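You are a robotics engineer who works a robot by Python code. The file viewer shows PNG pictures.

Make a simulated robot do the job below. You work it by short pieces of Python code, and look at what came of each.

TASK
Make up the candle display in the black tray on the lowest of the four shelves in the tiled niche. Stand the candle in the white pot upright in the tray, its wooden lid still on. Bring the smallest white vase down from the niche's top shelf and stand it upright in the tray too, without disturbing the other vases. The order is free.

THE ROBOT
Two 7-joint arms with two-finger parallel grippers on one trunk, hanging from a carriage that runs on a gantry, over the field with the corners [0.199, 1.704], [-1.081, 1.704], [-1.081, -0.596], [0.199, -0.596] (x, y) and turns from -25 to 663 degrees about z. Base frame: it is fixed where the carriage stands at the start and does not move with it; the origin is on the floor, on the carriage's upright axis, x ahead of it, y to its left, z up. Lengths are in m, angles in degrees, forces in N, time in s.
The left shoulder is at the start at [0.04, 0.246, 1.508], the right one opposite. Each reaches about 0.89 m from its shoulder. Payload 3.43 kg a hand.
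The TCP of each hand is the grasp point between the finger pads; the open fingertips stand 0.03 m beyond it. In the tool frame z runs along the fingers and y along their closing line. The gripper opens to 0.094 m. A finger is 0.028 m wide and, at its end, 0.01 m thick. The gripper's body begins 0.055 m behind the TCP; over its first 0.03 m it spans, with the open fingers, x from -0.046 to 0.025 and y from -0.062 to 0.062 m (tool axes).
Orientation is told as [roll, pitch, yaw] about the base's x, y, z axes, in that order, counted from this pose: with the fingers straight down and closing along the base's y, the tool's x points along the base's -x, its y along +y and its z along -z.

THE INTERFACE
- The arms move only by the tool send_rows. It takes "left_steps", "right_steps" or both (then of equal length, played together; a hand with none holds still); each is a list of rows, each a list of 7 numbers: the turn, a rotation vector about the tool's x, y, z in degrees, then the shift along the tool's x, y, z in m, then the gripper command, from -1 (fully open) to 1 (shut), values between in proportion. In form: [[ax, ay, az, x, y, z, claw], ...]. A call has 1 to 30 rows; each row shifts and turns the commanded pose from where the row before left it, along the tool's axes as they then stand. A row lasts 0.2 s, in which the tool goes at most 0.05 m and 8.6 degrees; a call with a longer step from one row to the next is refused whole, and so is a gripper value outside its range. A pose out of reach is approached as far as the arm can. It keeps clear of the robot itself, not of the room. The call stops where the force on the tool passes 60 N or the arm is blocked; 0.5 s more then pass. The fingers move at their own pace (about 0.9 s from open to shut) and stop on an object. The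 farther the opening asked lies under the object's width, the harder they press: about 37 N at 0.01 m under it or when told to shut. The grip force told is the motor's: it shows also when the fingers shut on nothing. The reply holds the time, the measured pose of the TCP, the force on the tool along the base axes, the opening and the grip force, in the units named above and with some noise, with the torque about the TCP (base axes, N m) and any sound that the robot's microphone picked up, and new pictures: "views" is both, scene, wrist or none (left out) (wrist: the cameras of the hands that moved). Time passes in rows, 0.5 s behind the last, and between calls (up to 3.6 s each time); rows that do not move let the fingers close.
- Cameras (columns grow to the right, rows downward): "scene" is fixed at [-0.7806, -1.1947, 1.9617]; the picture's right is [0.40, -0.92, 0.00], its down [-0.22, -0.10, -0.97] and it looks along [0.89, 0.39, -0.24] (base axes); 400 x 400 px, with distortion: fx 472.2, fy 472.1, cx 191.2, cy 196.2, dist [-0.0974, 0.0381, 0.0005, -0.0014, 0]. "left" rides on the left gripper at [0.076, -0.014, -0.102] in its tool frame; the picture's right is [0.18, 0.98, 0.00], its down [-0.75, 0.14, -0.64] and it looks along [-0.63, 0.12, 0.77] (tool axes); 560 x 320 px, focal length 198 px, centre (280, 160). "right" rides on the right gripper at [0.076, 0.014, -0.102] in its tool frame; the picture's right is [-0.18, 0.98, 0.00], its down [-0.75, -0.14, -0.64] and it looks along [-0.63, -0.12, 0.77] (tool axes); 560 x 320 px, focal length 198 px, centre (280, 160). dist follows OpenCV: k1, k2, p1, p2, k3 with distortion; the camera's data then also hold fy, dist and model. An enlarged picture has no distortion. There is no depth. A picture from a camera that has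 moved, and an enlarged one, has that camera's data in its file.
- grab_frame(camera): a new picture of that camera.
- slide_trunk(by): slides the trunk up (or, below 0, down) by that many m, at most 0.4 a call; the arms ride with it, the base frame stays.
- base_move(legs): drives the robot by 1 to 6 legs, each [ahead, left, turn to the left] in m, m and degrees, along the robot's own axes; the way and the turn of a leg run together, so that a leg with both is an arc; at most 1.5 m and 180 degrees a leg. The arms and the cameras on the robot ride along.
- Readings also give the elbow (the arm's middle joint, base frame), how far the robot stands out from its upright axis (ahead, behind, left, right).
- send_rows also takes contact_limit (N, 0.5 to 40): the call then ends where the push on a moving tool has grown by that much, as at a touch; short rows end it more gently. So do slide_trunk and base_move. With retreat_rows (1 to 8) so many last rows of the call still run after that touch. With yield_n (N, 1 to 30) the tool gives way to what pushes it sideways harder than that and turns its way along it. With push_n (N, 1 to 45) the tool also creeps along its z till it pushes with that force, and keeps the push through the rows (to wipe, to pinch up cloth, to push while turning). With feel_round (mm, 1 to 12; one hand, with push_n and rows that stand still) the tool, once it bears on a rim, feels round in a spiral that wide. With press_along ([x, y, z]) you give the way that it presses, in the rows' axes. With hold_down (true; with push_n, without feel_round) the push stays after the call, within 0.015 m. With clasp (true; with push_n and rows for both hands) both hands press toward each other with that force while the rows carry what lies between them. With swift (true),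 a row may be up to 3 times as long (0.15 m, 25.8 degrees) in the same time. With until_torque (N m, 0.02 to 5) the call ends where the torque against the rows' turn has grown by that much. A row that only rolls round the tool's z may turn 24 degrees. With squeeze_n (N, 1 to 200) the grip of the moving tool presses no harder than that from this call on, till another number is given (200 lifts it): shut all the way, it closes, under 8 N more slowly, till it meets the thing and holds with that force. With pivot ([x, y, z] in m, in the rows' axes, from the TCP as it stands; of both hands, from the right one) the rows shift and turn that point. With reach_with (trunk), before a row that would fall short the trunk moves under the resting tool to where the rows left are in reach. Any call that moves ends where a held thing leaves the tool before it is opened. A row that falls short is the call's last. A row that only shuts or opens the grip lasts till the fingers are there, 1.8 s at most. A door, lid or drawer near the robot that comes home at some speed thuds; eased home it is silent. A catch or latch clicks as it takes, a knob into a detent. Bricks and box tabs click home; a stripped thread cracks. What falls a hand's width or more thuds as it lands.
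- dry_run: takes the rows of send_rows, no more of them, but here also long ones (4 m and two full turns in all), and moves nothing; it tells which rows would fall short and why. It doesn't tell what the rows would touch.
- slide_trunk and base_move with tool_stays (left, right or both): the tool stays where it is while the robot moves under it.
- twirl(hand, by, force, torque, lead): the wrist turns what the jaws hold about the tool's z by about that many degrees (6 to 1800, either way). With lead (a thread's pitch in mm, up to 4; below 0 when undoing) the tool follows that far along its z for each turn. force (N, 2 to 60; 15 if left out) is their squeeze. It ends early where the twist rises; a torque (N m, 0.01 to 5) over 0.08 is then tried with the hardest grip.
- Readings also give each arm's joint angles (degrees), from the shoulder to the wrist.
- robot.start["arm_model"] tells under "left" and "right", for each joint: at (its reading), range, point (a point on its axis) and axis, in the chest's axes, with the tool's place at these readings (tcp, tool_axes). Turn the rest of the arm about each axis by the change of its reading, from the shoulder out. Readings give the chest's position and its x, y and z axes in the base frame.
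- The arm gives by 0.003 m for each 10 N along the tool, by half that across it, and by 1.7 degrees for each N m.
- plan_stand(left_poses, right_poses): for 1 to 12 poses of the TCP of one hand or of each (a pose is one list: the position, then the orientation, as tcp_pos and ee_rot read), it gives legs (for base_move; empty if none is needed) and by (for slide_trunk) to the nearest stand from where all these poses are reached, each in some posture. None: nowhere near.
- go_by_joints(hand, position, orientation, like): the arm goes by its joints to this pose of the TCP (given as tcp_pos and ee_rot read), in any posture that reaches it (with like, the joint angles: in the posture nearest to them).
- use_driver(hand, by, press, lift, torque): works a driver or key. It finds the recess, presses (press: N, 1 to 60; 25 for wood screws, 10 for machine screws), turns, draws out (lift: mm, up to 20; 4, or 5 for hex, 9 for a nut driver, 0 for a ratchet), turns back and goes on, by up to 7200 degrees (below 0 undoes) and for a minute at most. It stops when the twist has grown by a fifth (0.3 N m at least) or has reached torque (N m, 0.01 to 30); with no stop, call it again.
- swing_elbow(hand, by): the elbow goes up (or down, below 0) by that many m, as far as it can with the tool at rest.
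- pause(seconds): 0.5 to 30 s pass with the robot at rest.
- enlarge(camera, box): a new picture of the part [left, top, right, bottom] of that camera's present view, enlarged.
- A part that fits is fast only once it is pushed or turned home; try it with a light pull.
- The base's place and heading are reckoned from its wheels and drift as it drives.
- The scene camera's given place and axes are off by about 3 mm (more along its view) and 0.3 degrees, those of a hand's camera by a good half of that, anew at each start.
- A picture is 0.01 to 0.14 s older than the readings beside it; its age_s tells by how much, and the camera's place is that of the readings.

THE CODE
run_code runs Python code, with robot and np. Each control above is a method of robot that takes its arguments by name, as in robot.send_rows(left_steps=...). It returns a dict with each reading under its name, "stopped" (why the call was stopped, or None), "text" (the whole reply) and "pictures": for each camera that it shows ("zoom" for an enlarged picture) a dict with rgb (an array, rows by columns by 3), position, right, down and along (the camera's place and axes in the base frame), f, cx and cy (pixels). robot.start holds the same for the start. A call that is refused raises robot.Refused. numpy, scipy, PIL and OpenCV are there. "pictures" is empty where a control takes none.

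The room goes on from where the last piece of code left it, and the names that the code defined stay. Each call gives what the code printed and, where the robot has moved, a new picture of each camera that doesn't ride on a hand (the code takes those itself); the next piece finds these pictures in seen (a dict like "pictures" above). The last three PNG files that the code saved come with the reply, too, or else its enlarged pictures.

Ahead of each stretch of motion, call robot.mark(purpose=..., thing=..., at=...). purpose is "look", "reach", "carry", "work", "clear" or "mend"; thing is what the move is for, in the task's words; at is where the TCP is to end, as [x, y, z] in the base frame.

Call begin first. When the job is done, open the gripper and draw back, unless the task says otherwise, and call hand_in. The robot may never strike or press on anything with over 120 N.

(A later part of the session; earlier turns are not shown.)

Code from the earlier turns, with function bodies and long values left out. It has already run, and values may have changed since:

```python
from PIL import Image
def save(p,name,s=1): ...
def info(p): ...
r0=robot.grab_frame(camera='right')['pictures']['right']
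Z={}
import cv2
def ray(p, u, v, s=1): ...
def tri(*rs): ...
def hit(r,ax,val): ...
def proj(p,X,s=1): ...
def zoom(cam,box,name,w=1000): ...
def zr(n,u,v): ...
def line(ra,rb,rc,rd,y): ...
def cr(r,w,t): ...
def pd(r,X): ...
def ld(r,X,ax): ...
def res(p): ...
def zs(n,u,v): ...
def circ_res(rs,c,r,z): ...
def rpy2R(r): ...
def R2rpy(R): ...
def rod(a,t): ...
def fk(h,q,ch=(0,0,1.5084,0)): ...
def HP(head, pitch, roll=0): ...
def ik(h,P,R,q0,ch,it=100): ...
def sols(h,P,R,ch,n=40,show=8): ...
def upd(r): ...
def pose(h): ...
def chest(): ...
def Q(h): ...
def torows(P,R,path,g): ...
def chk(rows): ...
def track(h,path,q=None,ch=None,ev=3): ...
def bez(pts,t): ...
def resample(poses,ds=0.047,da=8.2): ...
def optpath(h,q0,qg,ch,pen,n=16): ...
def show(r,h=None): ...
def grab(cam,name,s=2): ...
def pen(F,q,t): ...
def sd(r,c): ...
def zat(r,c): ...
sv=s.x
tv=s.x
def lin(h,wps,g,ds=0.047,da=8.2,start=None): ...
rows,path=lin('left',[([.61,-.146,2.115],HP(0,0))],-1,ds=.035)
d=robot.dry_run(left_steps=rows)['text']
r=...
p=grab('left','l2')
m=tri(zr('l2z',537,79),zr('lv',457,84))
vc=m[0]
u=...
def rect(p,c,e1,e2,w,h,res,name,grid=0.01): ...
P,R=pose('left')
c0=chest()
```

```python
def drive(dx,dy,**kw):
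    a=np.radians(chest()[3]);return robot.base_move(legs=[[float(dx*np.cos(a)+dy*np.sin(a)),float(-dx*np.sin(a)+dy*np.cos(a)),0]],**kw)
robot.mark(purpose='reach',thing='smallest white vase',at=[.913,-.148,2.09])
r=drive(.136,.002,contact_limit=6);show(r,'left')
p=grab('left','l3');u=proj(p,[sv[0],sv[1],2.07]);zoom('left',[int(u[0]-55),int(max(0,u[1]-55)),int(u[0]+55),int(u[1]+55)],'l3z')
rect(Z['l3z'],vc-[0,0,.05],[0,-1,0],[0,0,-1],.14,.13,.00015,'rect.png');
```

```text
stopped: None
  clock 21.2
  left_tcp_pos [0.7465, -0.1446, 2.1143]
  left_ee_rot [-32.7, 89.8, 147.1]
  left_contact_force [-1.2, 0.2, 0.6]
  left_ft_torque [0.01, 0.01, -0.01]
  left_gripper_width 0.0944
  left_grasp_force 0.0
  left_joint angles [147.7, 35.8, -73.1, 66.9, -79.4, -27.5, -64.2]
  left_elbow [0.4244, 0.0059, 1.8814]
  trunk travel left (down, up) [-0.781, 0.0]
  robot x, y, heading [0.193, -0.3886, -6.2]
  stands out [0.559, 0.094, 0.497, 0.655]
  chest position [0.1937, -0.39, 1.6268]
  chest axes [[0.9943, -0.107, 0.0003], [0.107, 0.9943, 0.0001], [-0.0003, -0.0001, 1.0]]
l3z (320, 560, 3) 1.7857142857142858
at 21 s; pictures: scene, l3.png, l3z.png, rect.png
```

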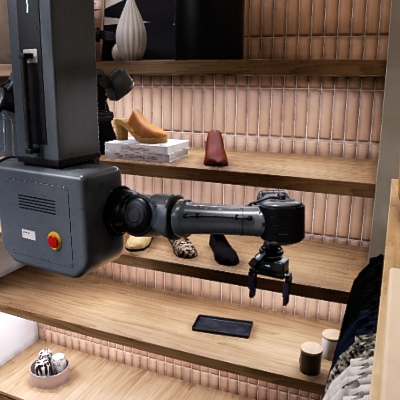

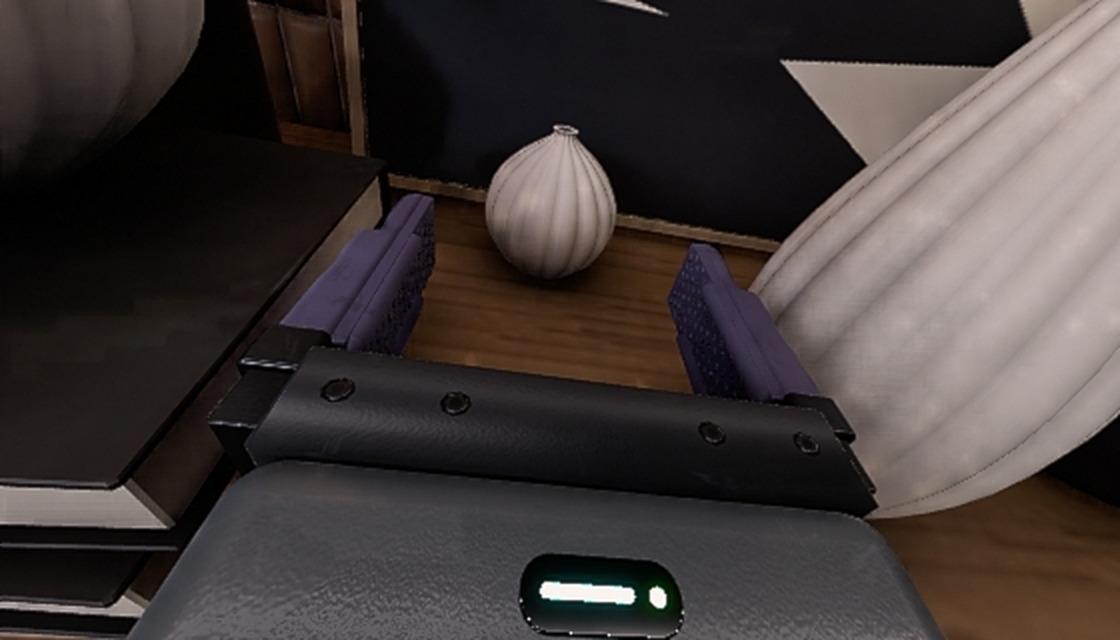

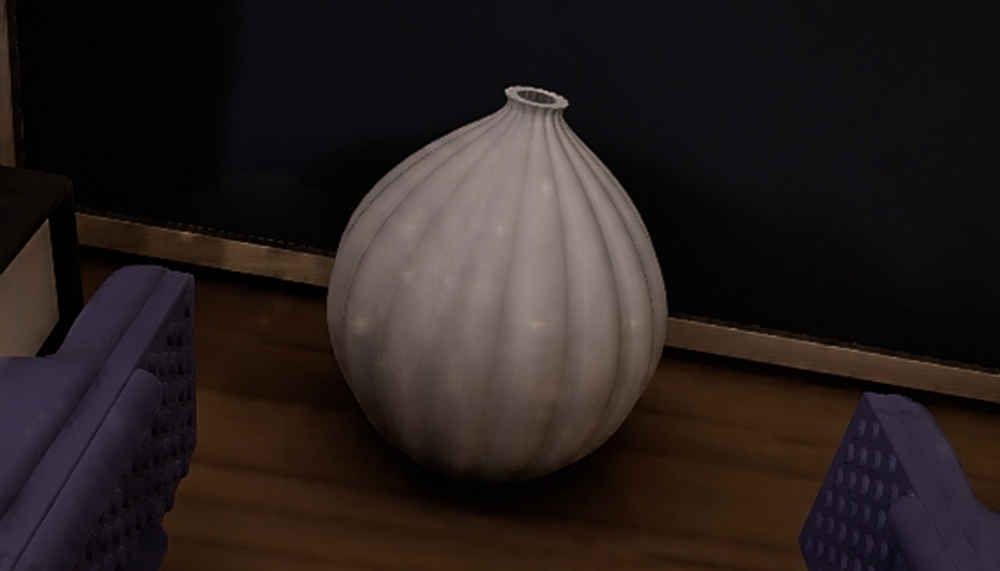

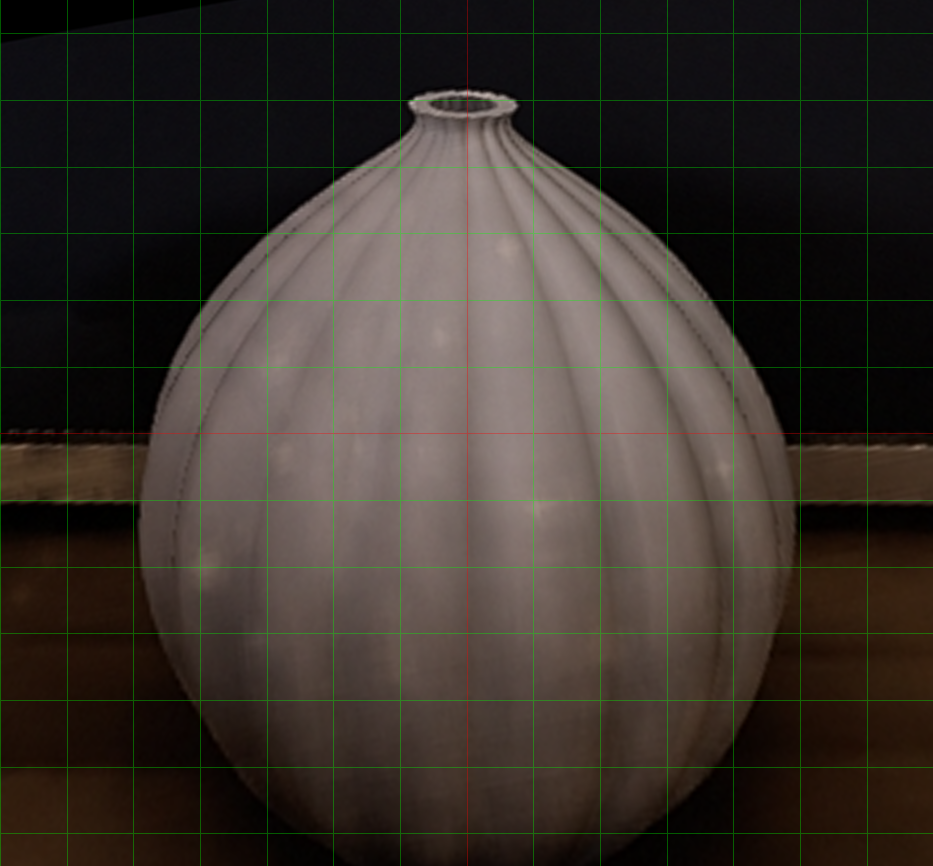

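```python
P,R=pose('left')
for u in[(433,198),(434,263),(692,244),(668,300)]:
    o,d=zr('l3',*u);print(hit((R.T@(o-P),R.T@d),2,.03))
rows,path=lin('left',[([.85,-.146,2.112],HP(0,0)),([.913,-.147,2.107],HP(0.5,0))],-1,ds=.017);d=robot.dry_run(left_steps=rows)['text'];print(d)
if d.startswith('every'):
    r=robot.send_rows(left_steps=rows);show(r,'left')
p=grab('left','l4');zoom('left',[190,70,370,200],'l4z');zoom('scene',[80,0,160,80],'s4')
```

```text
[ 0.0128 -0.0483  0.03  ]
[-0.0143 -0.0485  0.03  ]
[0.0124 0.0481 0.03  ]
[-0.0146  0.0486  0.03  ]
every row is in reach
stopped: None
  clock 23.6
  left_tcp_pos [0.9123, -0.1452, 2.1073]
  left_ee_rot [-99.0, 89.7, 81.3]
  left_contact_force [0.4, -0.4, -0.1]
  left_ft_torque [0.0, 0.03, -0.01]
  left_gripper_width 0.0944
  left_grasp_force 0.1
  left_joint angles [139.1, 18.9, -80.4, 27.9, -53.3, -18.9, -88.9]
  left_elbow [0.4785, -0.0908, 1.8791]
  left joints allow a turn about the tool's z of [130.0, -360.0]
  trunk travel left (down, up) [-0.781, 0.0]
  robot x, y, heading [0.1928, -0.3886, -6.2]
  stands out [0.726, 0.094, 0.391, 0.655]
  chest position [0.1932, -0.3901, 1.6268]
  chest axes [[0.9943, -0.1069, 0.0], [0.1069, 0.9943, 0.0], [0.0, 0.0, 1.0]]
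l4z (320, 560, 3) 1.7857142857142858
s4 (400, 400, 3) 2.5
at 24 s; pictures: scene, l4.png, l4z.png, s4.png
```

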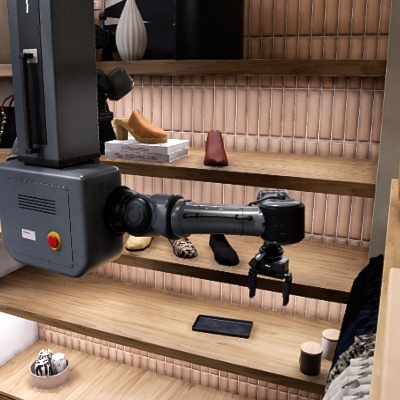

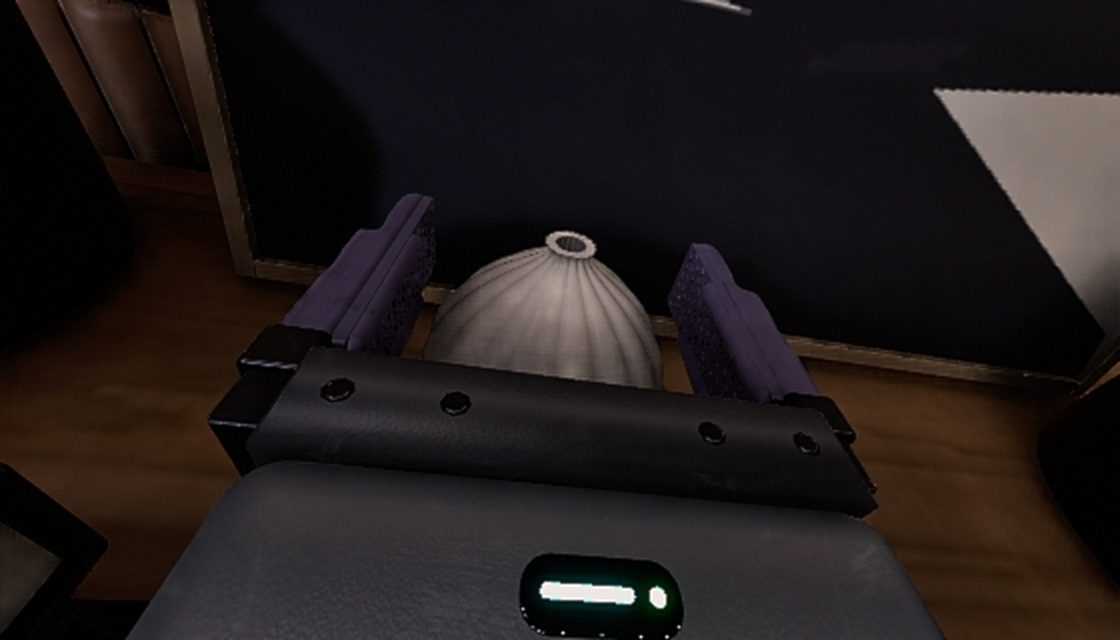

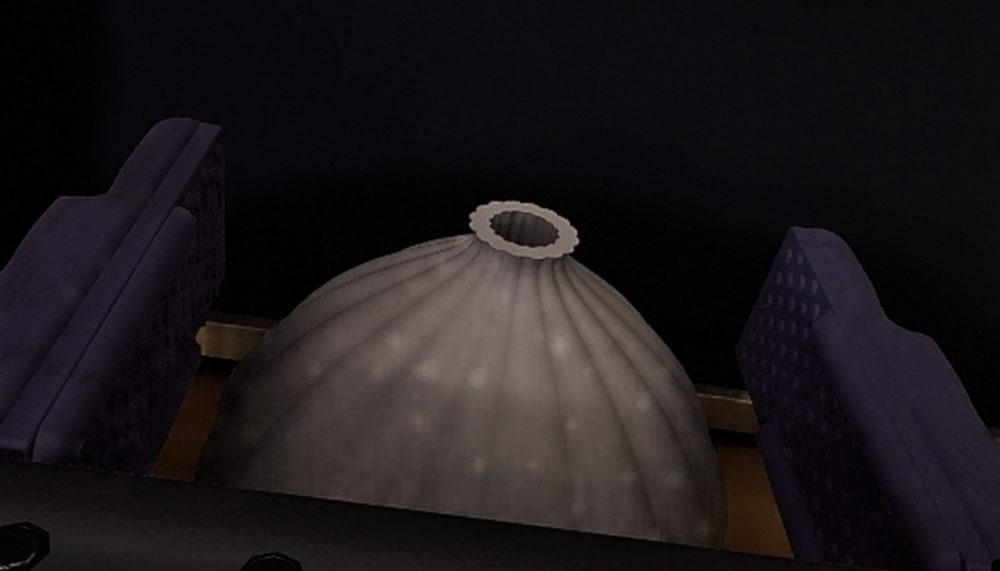

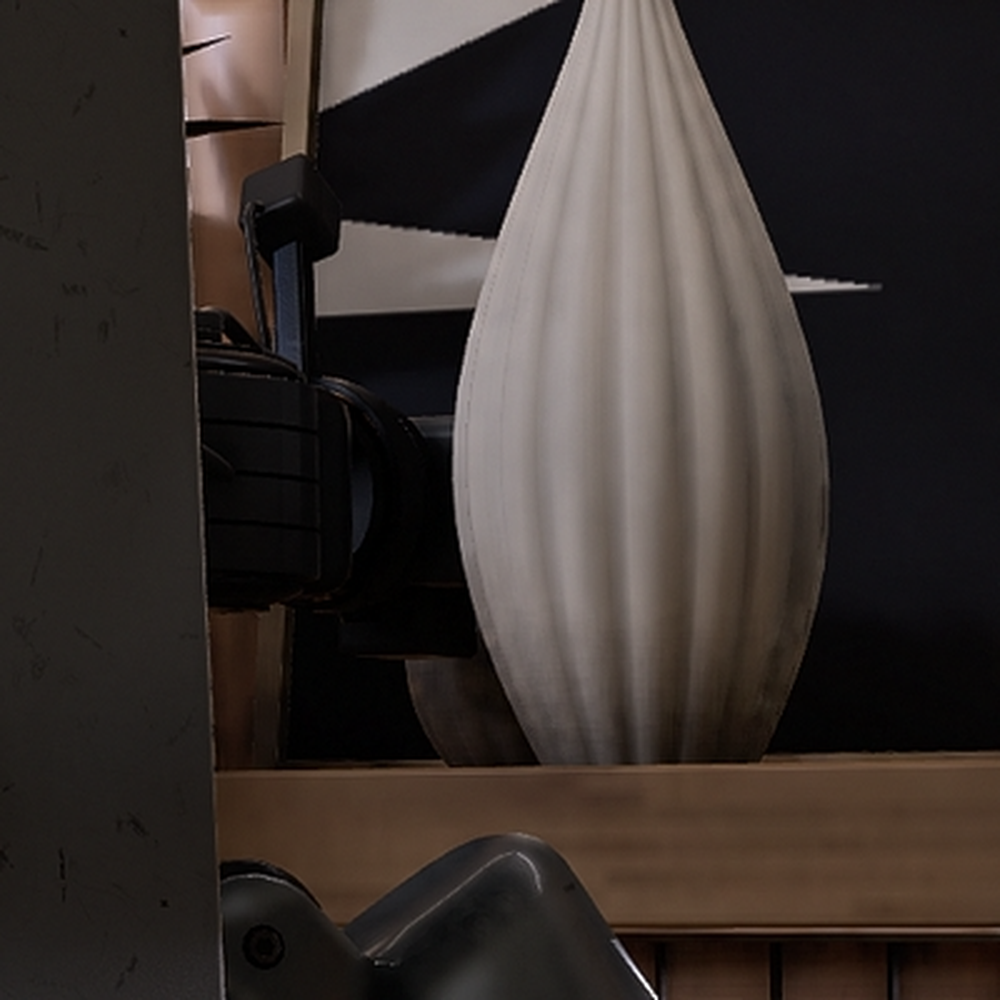

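```python
m=tri(zr('l4z',524,230),zr('l3z',536,98));P,R=pose('left');print(m,R.T@(m[0]-P));vc=m[0]
off=R.T@(vc-P)
rows=[[0,0,0,-.004,float(off[1]/2),0,-1]]*2+[[0,0,0,-.001,0,0,-1]]*14
r=robot.send_rows(left_steps=rows,contact_limit=2.0);show(r,'left')
zoom('left',[190,70,370,200],'l5z');zoom('scene',[80,0,160,80],'s5');
```

```text
(array([ 0.9291, -0.1474,  2.1189]), [0.0, 0.0]) [0.0116 0.0023 0.0168]
stopped: stopped in row 15 (left hand): the force on the tool changed by as much as was asked; the commanded pose now lies on the row's line, as far along as the tool got
  clock 27.0
  left_tcp_pos [0.9117, -0.1475, 2.0895]
  left_ee_rot [-101.9, 89.7, 78.4]
  left_contact_force [-0.2, -0.2, -1.1]
  left_ft_torque [0.0, -0.01, 0.04]
  left_gripper_width 0.0944
  left_grasp_force 0.1
  left_joint angles [137.2, 24.2, -79.9, 38.9, -54.0, -22.5, -84.2]
  left_elbow [0.4853, -0.0616, 1.8647]
  left joints allow a turn about the tool's z of [130.0, -360.0]
  trunk travel left (down, up) [-0.781, 0.0]
  robot x, y, heading [0.1928, -0.3886, -6.2]
  stands out [0.726, 0.094, 0.424, 0.655]
  chest position [0.1932, -0.3901, 1.6268]
  chest axes [[0.9943, -0.107, 0.0], [0.107, 0.9943, 0.0], [0.0, 0.0, 1.0]]
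  stopped in row 15 (left hand) the force on the tool changed by as much as was asked; the commanded pose now lies on the row's line, as far along as the tool got
l5z (320, 560, 3) 1.7857142857142858
s5 (400, 400, 3) 2.5
at 27 s; pictures: scene, l5z.png, s5.png
```

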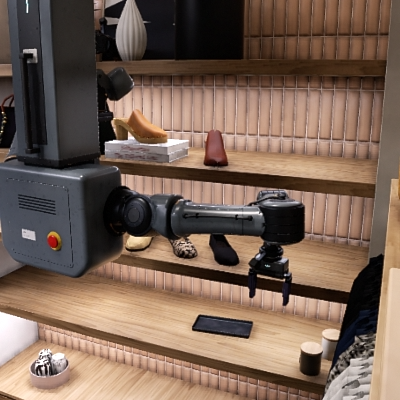

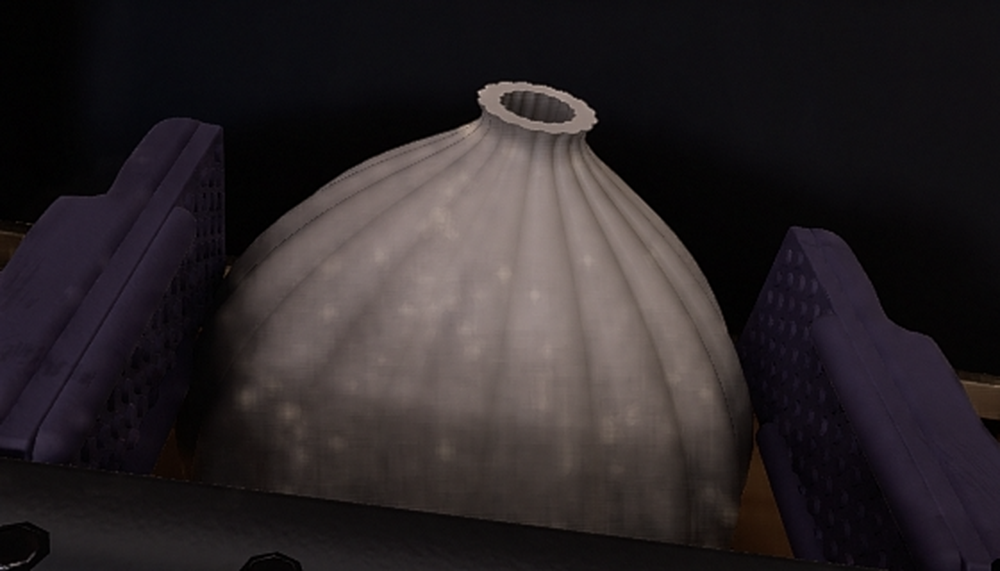

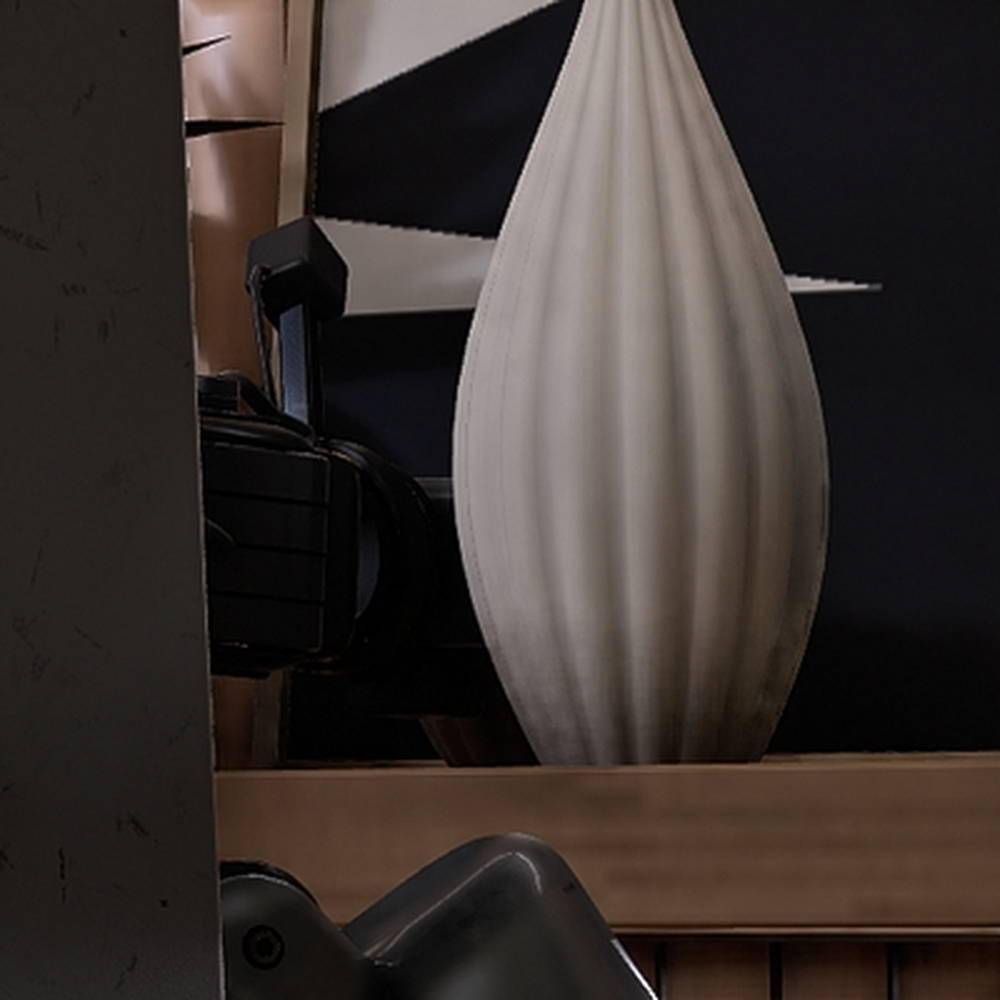

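```python
P,R=pose('left')
for rs in[(zr('l4z',524,230),zr('l5z',538,107)),(zr('l3z',536,98),zr('l5z',538,107)),(zr('l3z',536,98),zr('l2z',537,79))]:
    m=tri(*rs);print(m,R.T@(m[0]-P))
def ang(a,b): return np.arccos(a[1]@b[1])
for n,a,b in[('lv',(421,76),(493,92)),('l2z',(505,71),(569,86)),('l3z',(504,91),(569,104)),('l4z',(470,219),(579,241)),('l5z',(477,95),(598,120))]:
    r1=zr(n,*a);r2=zr(n,*b);print(n,r1[0],[round(ang(r1,r2)*np.linalg.norm(hit(r1,0,x)/2+hit(r2,0,x)/2-r1[0]),5) for x in(.921,.925,.929)])
for x in(.921,.927):
  for u in[(300,203),(226,275),(195,370),(186,440),(680,232),(735,345),(753,430),(742,510)]:
    r_=zr('l5z',*u);print(u,round(sd(r_,[x,-.1474]),4),round(zat(r_,[x,-.1474]),4))
```

```text
(array([ 0.9235, -0.1471,  2.122 ]), [0.0003, 0.0003]) [ 0.0325 -0.0006  0.0119]
(array([ 0.9341, -0.1481,  2.1178]), [0.0004, 0.0004]) [0.0283 0.0006 0.0224]
(array([ 0.9086, -0.1467,  2.1243]), [0.0006, 0.0006]) [ 0.0348 -0.001  -0.003 ]
lv [0.461  0.0485 2.1858] [np.float64(0.01654), np.float64(0.01668), np.float64(0.01683)]
l2z [ 0.5081 -0.1322  2.192 ] [np.float64(0.01668), np.float64(0.01684), np.float64(0.017)]
l3z [ 0.6427 -0.1297  2.1913] [np.float64(0.01663), np.float64(0.01687), np.float64(0.01711)]
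l4z [ 0.8108 -0.1325  2.1832] [np.float64(0.01579), np.float64(0.01636), np.float64(0.01694)]
l5z [ 0.8093 -0.1349  2.1657] [np.float64(0.01614), np.float64(0.01672), np.float64(0.0173)]
(300, 203) -0.0301 2.106
(226, 275) -0.0398 2.0961
(195, 370) -0.0444 2.081
(186, 440) -0.0463 2.0679
(680, 232) 0.0225 2.1122
(735, 345) 0.035 2.1005
(753, 430) 0.0421 2.0904
(742, 510) 0.0458 2.0775
(300, 203) -0.0311 2.1028
(226, 275) -0.0413 2.0922
(195, 370) -0.0462 2.0762
(186, 440) -0.0481 2.0625
(680, 232) 0.0243 2.1094
(735, 345) 0.0375 2.0972
(753, 430) 0.045 2.0866
(742, 510) 0.0488 2.0731
at 27 s; pictures: none, as the robot has not moved
```

```python
r=robot.send_rows(left_steps=[[0,0,0,-.001,0,0,-1]]*8,contact_limit=4.0);show(r,'left')
zoom('left',[190,70,370,200],'l6z')
if r['stopped']:
    r=robot.send_rows(left_steps=[[0,0,0,0,0,0,1]]*4,squeeze_n=15);show(r,'left')
    zoom('left',[190,70,370,200],'l7z')
```

```text
stopped: None
  clock 28.9
  left_tcp_pos [0.9114, -0.1478, 2.0821]
  left_ee_rot [-107.0, 89.6, 73.1]
  left_contact_force [0.6, -0.1, 0.2]
  left_ft_torque [0.03, 0.04, -0.04]
  left_gripper_width 0.0944
  left_grasp_force 0.1
  left_joint angles [136.5, 25.7, -79.8, 42.1, -54.1, -23.5, -83.0]
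  left_elbow [0.4871, -0.055, 1.8628]
  left joints allow a turn about the tool's z of [130.0, -360.0]
  trunk travel left (down, up) [-0.781, 0.0]
  robot x, y, heading [0.1928, -0.3886, -6.2]
  stands out [0.726, 0.094, 0.434, 0.655]
  chest position [0.1933, -0.3901, 1.6268]
  chest axes [[0.9943, -0.107, 0.0], [0.107, 0.9943, 0.0], [0.0, 0.0, 1.0]]
l6z (320, 560, 3) 1.7857142857142858
at 29 s; pictures: scene, l6z.png
```

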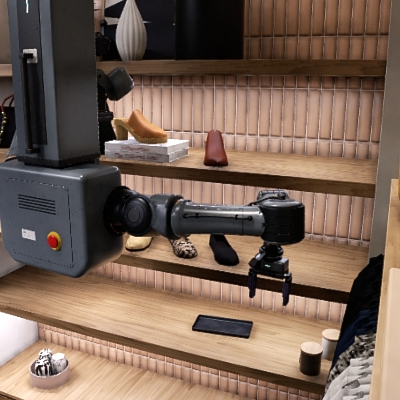

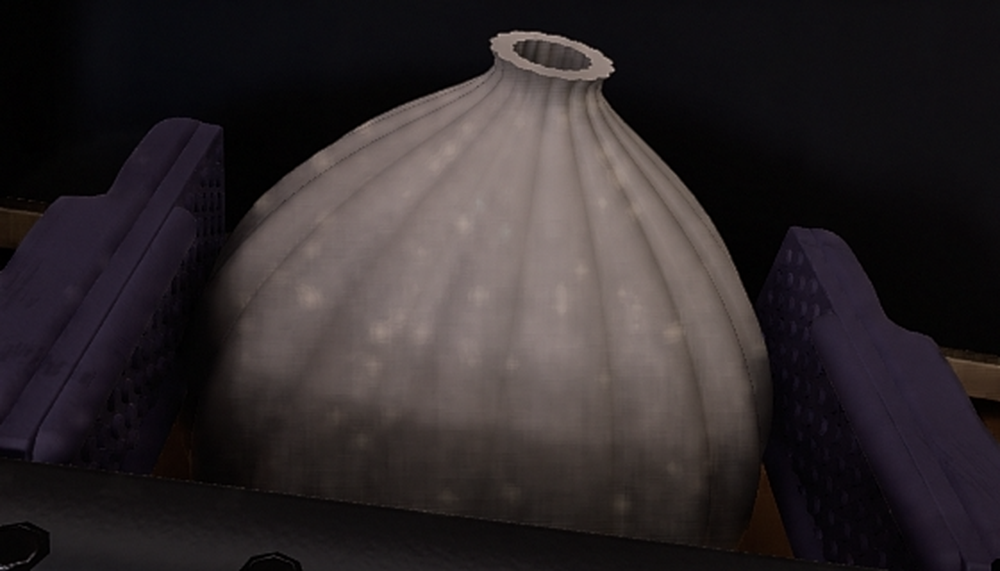

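```python
r=robot.send_rows(left_steps=[[0,0,0,-.0016,0,.0006,-1]]*5,contact_limit=4.0);show(r,'left')
zoom('left',[190,50,370,200],'l7z')
r=robot.send_rows(left_steps=[[0,0,0,0,0,0,1]]*3,squeeze_n=20);show(r,'left')
zoom('left',[190,50,370,200],'l8z');
```

```text
stopped: None
  clock 30.2
  left_tcp_pos [0.914, -0.1481, 2.0733]
  left_ee_rot [-108.7, 89.7, 71.5]
  left_contact_force [0.4, 0.3, 0.4]
  left_ft_torque [0.02, 0.01, 0.0]
  left_gripper_width 0.0944
  left_grasp_force 0.0
  left_joint angles [135.6, 27.0, -79.8, 44.6, -53.7, -24.2, -82.0]
  left_elbow [0.4862, -0.0465, 1.8564]
  left joints allow a turn about the tool's z of [130.0, -360.0]
  trunk travel left (down, up) [-0.781, 0.0]
  robot x, y, heading [0.1928, -0.3886, -6.2]
  stands out [0.729, 0.094, 0.442, 0.655]
  chest position [0.1932, -0.3901, 1.6268]
  chest axes [[0.9943, -0.107, 0.0], [0.107, 0.9943, 0.0], [0.0, 0.0, 1.0]]
l7z (320, 560, 3) 1.7857142857142858
stopped: None
  clock 31.4
  left_tcp_pos [0.914, -0.148, 2.0733]
  left_ee_rot [-113.5, 89.7, 66.9]
  left_contact_force [-0.2, 0.3, 0.8]
  left_mean force [0.04, 0.04, 0.02]
  left_ft_torque [-0.03, -0.01, 0.01]
  left_gripper_width 0.092
  left_grasp_force 18.0
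  left_joint angles [135.6, 27.0, -79.8, 44.6, -53.7, -24.2, -82.0]
  left_elbow [0.4862, -0.0465, 1.8564]
  left joints allow a turn about the tool's z of [130.0, -360.0]
  trunk travel left (down, up) [-0.781, 0.0]
  robot x, y, heading [0.1928, -0.3886, -6.2]
  stands out [0.729, 0.094, 0.442, 0.655]
  chest position [0.1933, -0.3901, 1.6268]
  chest axes [[0.9943, -0.107, 0.0], [0.107, 0.9943, 0.0], [0.0, 0.0, 1.0]]
l8z (320, 560, 3) 1.7857142857142858
at 31 s; pictures: scene, l7z.png, l8z.png
```

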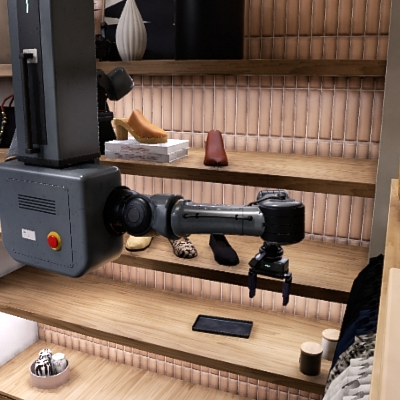

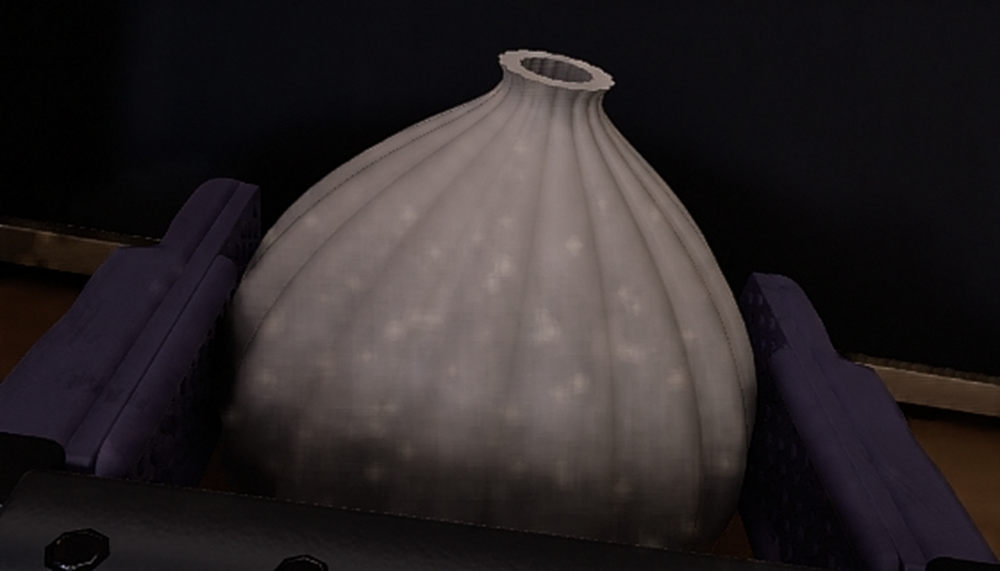

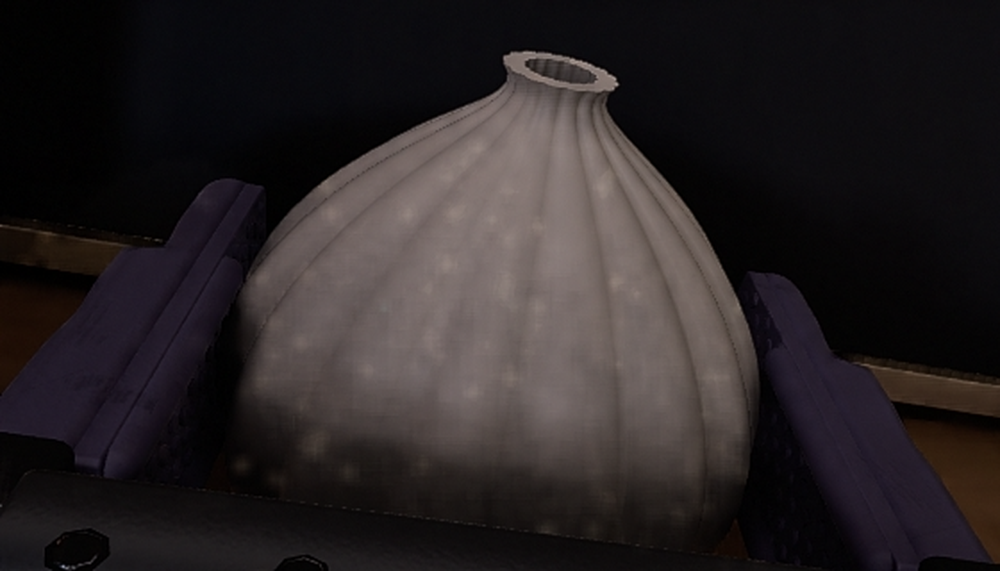

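```python
zg_vase=2.0733-2.019
robot.mark(purpose='carry',thing='smallest white vase',at=[.885,-.545,1.003])
rows,path=lin('left',[([.908,-.146,2.098],HP(0,0))],1,ds=.007)
r=robot.send_rows(left_steps=rows);show(r,'left')
zoom('left',[190,50,370,200],'l9z');
P,R=pose('left');ch=chest()
q=track('left',[(np.array([x,-.145,2.098]),HP(0,0)) for x in np.linspace(.9,.72,7)],None,ch)
```

```text
stopped: stopped in row 4 (left hand): the held thing left the tool; the commanded pose is now the measured one
  clock 33.5
  left_tcp_pos [0.909, -0.1473, 2.0977]
  left_ee_rot [66.3, 89.5, -113.9]
  left_contact_force [-1.7, -0.3, 1.1]
  left_ft_torque [0.0, -0.04, 0.05]
  left_gripper_width 0.0807
  left_grasp_force 5.8
  left_joint angles [138.3, 22.3, -79.4, 34.7, -54.5, -21.0, -85.5]
  left_elbow [0.4806, -0.0715, 1.874]
  left joints allow a turn about the tool's z of [130.0, -360.0]
  trunk travel left (down, up) [-0.781, 0.0]
  robot x, y, heading [0.1928, -0.3886, -6.2]
  stands out [0.721, 0.094, 0.413, 0.655]
  chest position [0.1933, -0.3901, 1.6269]
  chest axes [[0.9943, -0.107, 0.0001], [0.107, 0.9943, 0.0001], [-0.0001, -0.0001, 1.0]]
  stopped in row 4 (left hand) the held thing left the tool; the commanded pose is now the measured one
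l9z (320, 560, 3) 1.7857142857142858
0 [ 0.9   -0.145  2.098] [139.  24. -79.  39. -56. -22. -84.] 0.0 el [ 0.478 -0.061  1.872] j5 [ 0.638 -0.116  2.101]
3 [ 0.81  -0.145  2.098] [142.  34. -74.  62. -70. -29. -70.] 0.0 el [ 0.452 -0.003  1.866] j5 [ 0.551 -0.11   2.111]
6 [ 0.72  -0.145  2.098] [148.  39. -72.  75. -84. -28. -58.] 0.0 el [0.42  0.024 1.872] j5 [ 0.461 -0.114  2.118]
at 33 s; pictures: scene, l9z.png
```

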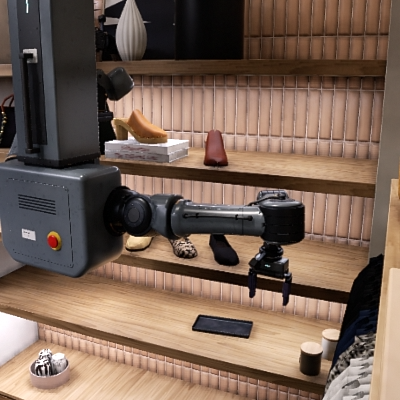

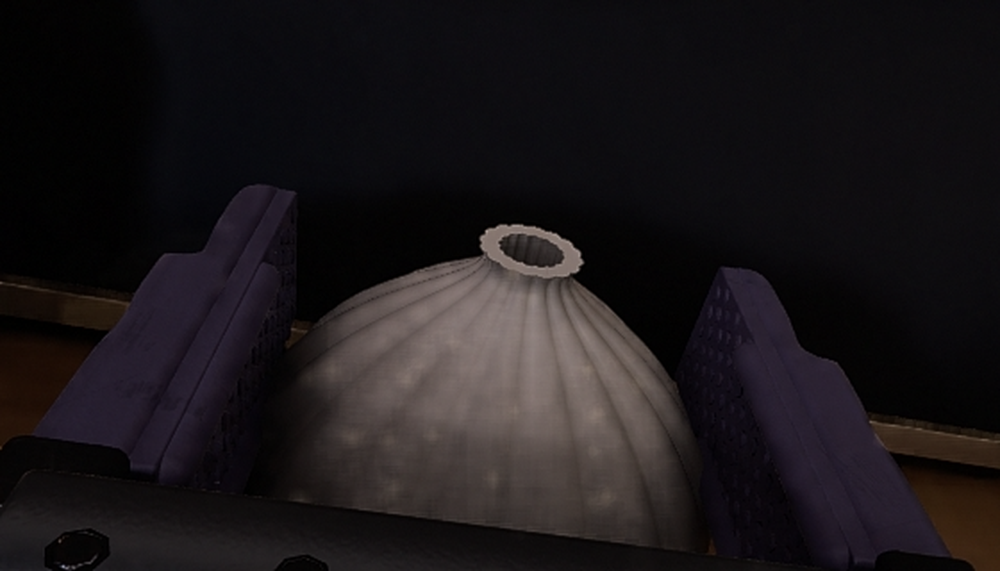

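```python
print(r['text'])
zoom('left',[190,50,370,200],'l10z');grab('left','l10');zoom('scene',[95,30,145,70],'s6')
for n,a,b,c_ in[('l7z',(499,57),(614,81),(556,69)),('l8z',(503,59),(619,84),(561,71)),('l9z',(480,239),(583,262),(531,250))]:
    r1=zr(n,*a);r2=zr(n,*b);rc=zr(n,*c_);D=0.0167/ang(r1,r2);print(n,rc[0]+D*rc[1],hit(rc,2,2.121))
```

```text
clock: 33.5
left_tcp_pos: [0.909, -0.1473, 2.0977]
left_ee_rot: [66.3, 89.5, -113.9]
left_contact_force: [-1.7, -0.3, 1.1]
left_ft_torque: [0.0, -0.04, 0.05]
left_gripper_width: 0.0807
left_grasp_force: 5.8
left_joint angles: [138.3, 22.3, -79.4, 34.7, -54.5, -21.0, -85.5]
left_elbow: [0.4806, -0.0715, 1.874]
right_tcp_pos: [0.4789, -0.8922, 1.353]
right_ee_rot: [0.0, -0.1, -6.2]
right_contact_force: [0.1, -0.3, 0.4]
right_ft_torque: [-0.03, -0.01, 0.01]
right_gripper_width: 0.0939
right_grasp_force: 0.0
right_joint angles: [-16.0, 95.3, 10.9, 119.5, -83.0, 1.8, 120.8]
right_elbow: [0.2099, -0.977, 1.6544]
left joints allow a turn about the tool's z of: [130.0, -360.0]
trunk travel left (down, up): [-0.781, 0.0]
robot x, y, heading: [0.1928, -0.3886, -6.2]
stands out: [0.721, 0.094, 0.413, 0.655]
chest position: [0.1933, -0.3901, 1.6269]
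chest axes: [[0.9943, -0.107, 0.0001], [0.107, 0.9943, 0.0001], [-0.0001, -0.0001, 1.0]]
stopped in row 4 (left hand): the held thing left the tool; the commanded pose is now the measured one
l10z (320, 560, 3) 1.7857142857142858
s6 (400, 400, 3) 2.5
l7z [ 0.9268 -0.1492  2.1211] [ 0.9271 -0.1492  2.121 ]
l8z [ 0.9255 -0.1497  2.1213] [ 0.9268 -0.1498  2.121 ]
l9z [ 0.9139 -0.1462  2.1205] [ 0.9129 -0.146   2.121 ]
at 33 s; pictures: l10z.png, l10.png, s6.png
```

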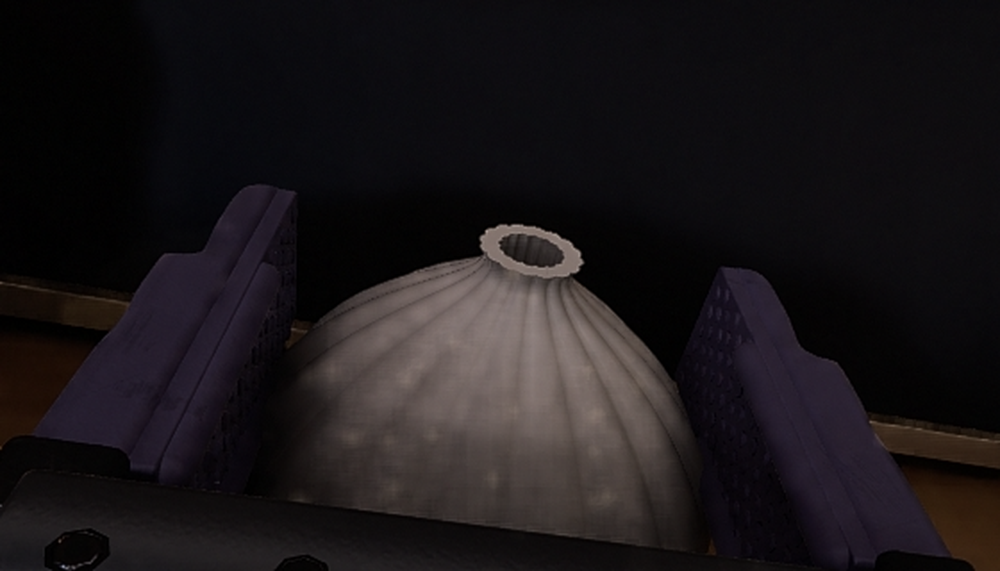

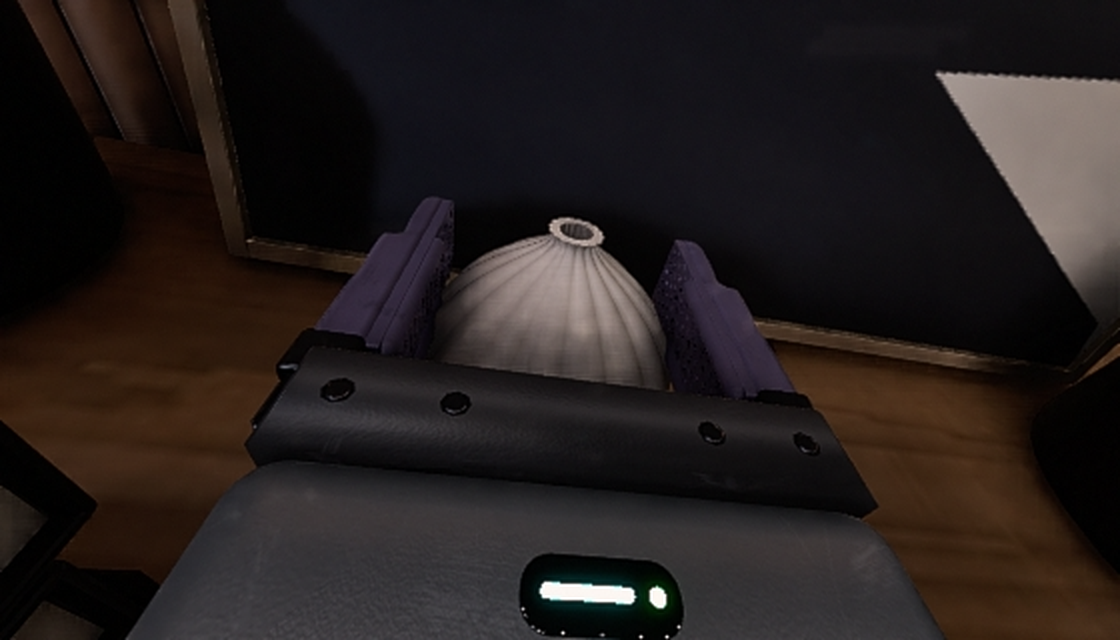

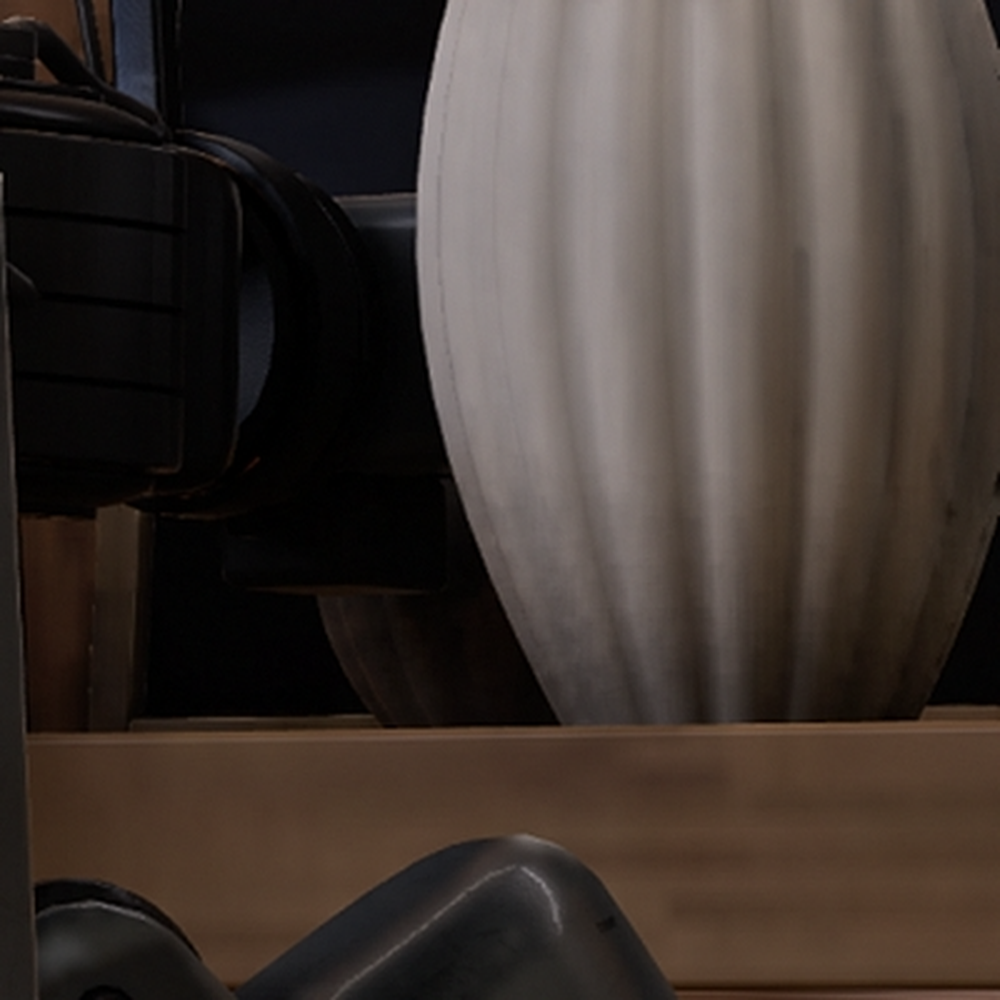

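```python
robot.mark(purpose='mend',thing='smallest white vase',at=[.912,-.147,2.064])
r=robot.send_rows(left_steps=[[0,0,0,0,0,0,-1]]);show(r,'left')
zoom('left',[190,50,370,200],'l11z')
for th in(8,10,12):
    rows,path=lin('left',[([.911,-.147,2.064],HP(0,th))],-1,ds=.004);print(th);q=track('left',path,ev=10);print(robot.dry_run(left_steps=rows)['text'])
    F=fk('left',q,chest());print('j5 ends',F[2][4]+.043*F[3][4],F[2][4]-.043*F[3][4])
P0=np.array([0.5519,0,2.1095]);R0_=rpy2R([16.8,89.7,176.5])
for u in[(236,600),(70,596)]:
    o,d=zs('sh',*u);print([hit((R0_.T@(o-P0),R0_.T@d),1,y) for y in(-.02,0,.02)])
for u in[(594,396),(597,499),(508,386),(512,497)]:
    o,d=zs('sh',*u);print(hit((R0_.T@(o-P0),R0_.T@d),1,.057))
```

```text
stopped: None
  clock 34.0
  left_tcp_pos [0.9091, -0.1475, 2.0976]
  left_ee_rot [63.4, 89.5, -116.8]
  left_contact_force [-0.3, -0.2, -0.3]
  left_mean force [-0.07, 0.19, 0.09]
  left_ft_torque [-0.01, 0.0, 0.01]
  left_gripper_width 0.0934
  left_grasp_force 0.2
  left_joint angles [138.3, 22.3, -79.4, 34.6, -54.5, -20.9, -85.6]
  left_elbow [0.4844, -0.0708, 1.8727]
  left joints allow a turn about the tool's z of [130.0, -360.0]
  trunk travel left (down, up) [-0.781, 0.0]
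  robot x, y, heading [0.1928, -0.3886, -6.2]
  stands out [0.722, 0.094, 0.413, 0.655]
  chest position [0.1933, -0.3901, 1.6268]
  chest axes [[0.9943, -0.107, 0.0], [0.107, 0.9943, 0.0], [0.0, 0.0, 1.0]]
l11z (320, 560, 3) 1.7857142857142858
8
0 [ 0.909 -0.147  2.094] [138.  22. -79.  34. -55. -21. -85.] 0.0 el [ 0.481 -0.074  1.874] j5 [ 0.646 -0.119  2.101]
8 [ 0.911 -0.147  2.064] [138.  20. -79.  30. -62. -20. -85.] 0.0001 el [ 0.481 -0.085  1.876] j5 [ 0.65  -0.121  2.103]
every row is in reach
j5 ends [ 0.6354 -0.161   2.1016] [ 0.6651 -0.0804  2.1041]
10
0 [ 0.909 -0.147  2.094] [138.  22. -79.  34. -56. -21. -86.] 0.0001 el [ 0.481 -0.075  1.874] j5 [ 0.646 -0.119  2.102]
8 [ 0.911 -0.147  2.064] [140.  16. -79.  22. -63. -18. -89.] 0.0 el [ 0.477 -0.109  1.885] j5 [ 0.651 -0.123  2.11 ]
every row is in reach
j5 ends [ 0.6376 -0.1645  2.1119] [ 0.6635 -0.0825  2.1091]
12
0 [ 0.909 -0.147  2.094] [139.  21. -79.  33. -56. -20. -86.] 0.0 el [ 0.48  -0.077  1.875] j5 [ 0.646 -0.119  2.103]
8 [ 0.911 -0.147  2.064] [ 140.   10.  -61.    6.  -60.  -29. -107.] 0.0001 el [ 0.469 -0.141  1.894] j5 [ 0.656 -0.111  2.107]
every row is in reach
j5 ends [ 0.6378 -0.1468  2.122 ] [ 0.6742 -0.0747  2.0924]
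[array([-0.043 , -0.02  , -0.0445]), array([-0.0444,  0.    , -0.0544]), array([-0.0458,  0.02  , -0.0643])]
[array([-0.0445, -0.02  , -0.0936]), array([-0.0459,  0.    , -0.1028]), array([-0.0473,  0.02  , -0.1121])]
[0.0132 0.057  0.0296]
[-0.0148  0.057   0.0285]
[0.0138 0.057  0.0031]
[-0.016  0.057  0.002]
at 34 s; pictures: scene, l11z.png
```

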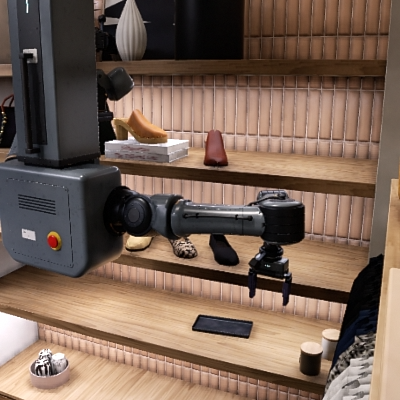

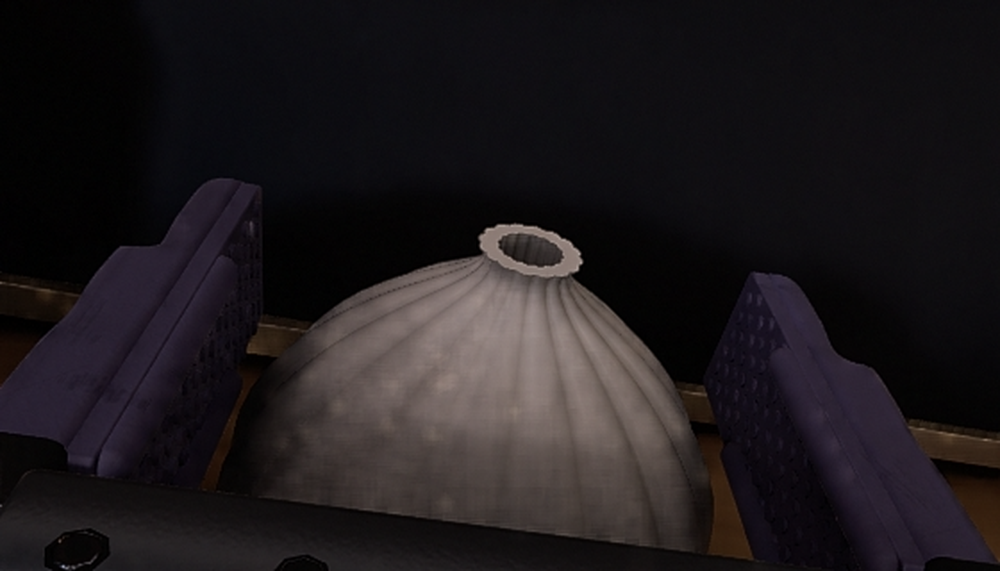

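```python
rows,path=lin('left',[([.9065,-.1462,2.083],HP(0,5)),([.906,-.1462,2.063],HP(0,11))],-1,ds=.004)
r=robot.send_rows(left_steps=rows,contact_limit=8);show(r,'left')
zoom('left',[190,30,370,200],'l12z')
if r['stopped'] is None:
    r=robot.send_rows(left_steps=[[0,0,0,0,0,0,1]]*3,squeeze_n=200);show(r,'left')
    zoom('left',[190,30,370,200],'l13z');
zoom('scene',[95,30,145,70],'s6');
```

```text
stopped: stopped in row 6 (left hand): the force on the tool changed by as much as was asked; the commanded pose now lies on the row's line, as far along as the tool got
  clock 35.6
  left_tcp_pos [0.9056, -0.1462, 2.0856]
  left_ee_rot [3.4, 84.5, -176.4]
  left_contact_force [0.0, -0.3, -0.5]
  left_ft_torque [0.0, -0.02, 0.01]
  left_gripper_width 0.0941
  left_grasp_force 1.2
  left_joint angles [139.7, 18.6, -79.2, 27.0, -59.8, -19.0, -87.3]
  left_elbow [0.4746, -0.0938, 1.8822]
  left joints allow a turn about the tool's z of [130.0, -360.0]
  trunk travel left (down, up) [-0.781, 0.0]
  robot x, y, heading [0.1927, -0.3886, -6.2]
  stands out [0.72, 0.094, 0.389, 0.655]
  chest position [0.1932, -0.3901, 1.6267]
  chest axes [[0.9943, -0.1069, -0.0001], [0.1069, 0.9943, 0.0], [0.0001, 0.0, 1.0]]
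  stopped in row 6 (left hand) the force on the tool changed by as much as was asked; the commanded pose now lies on the row's line, as far along as the tool got
l12z (320, 560, 3) 1.7857142857142858
s6 (400, 400, 3) 2.5
at 36 s; pictures: scene, l12z.png, s6.png
```

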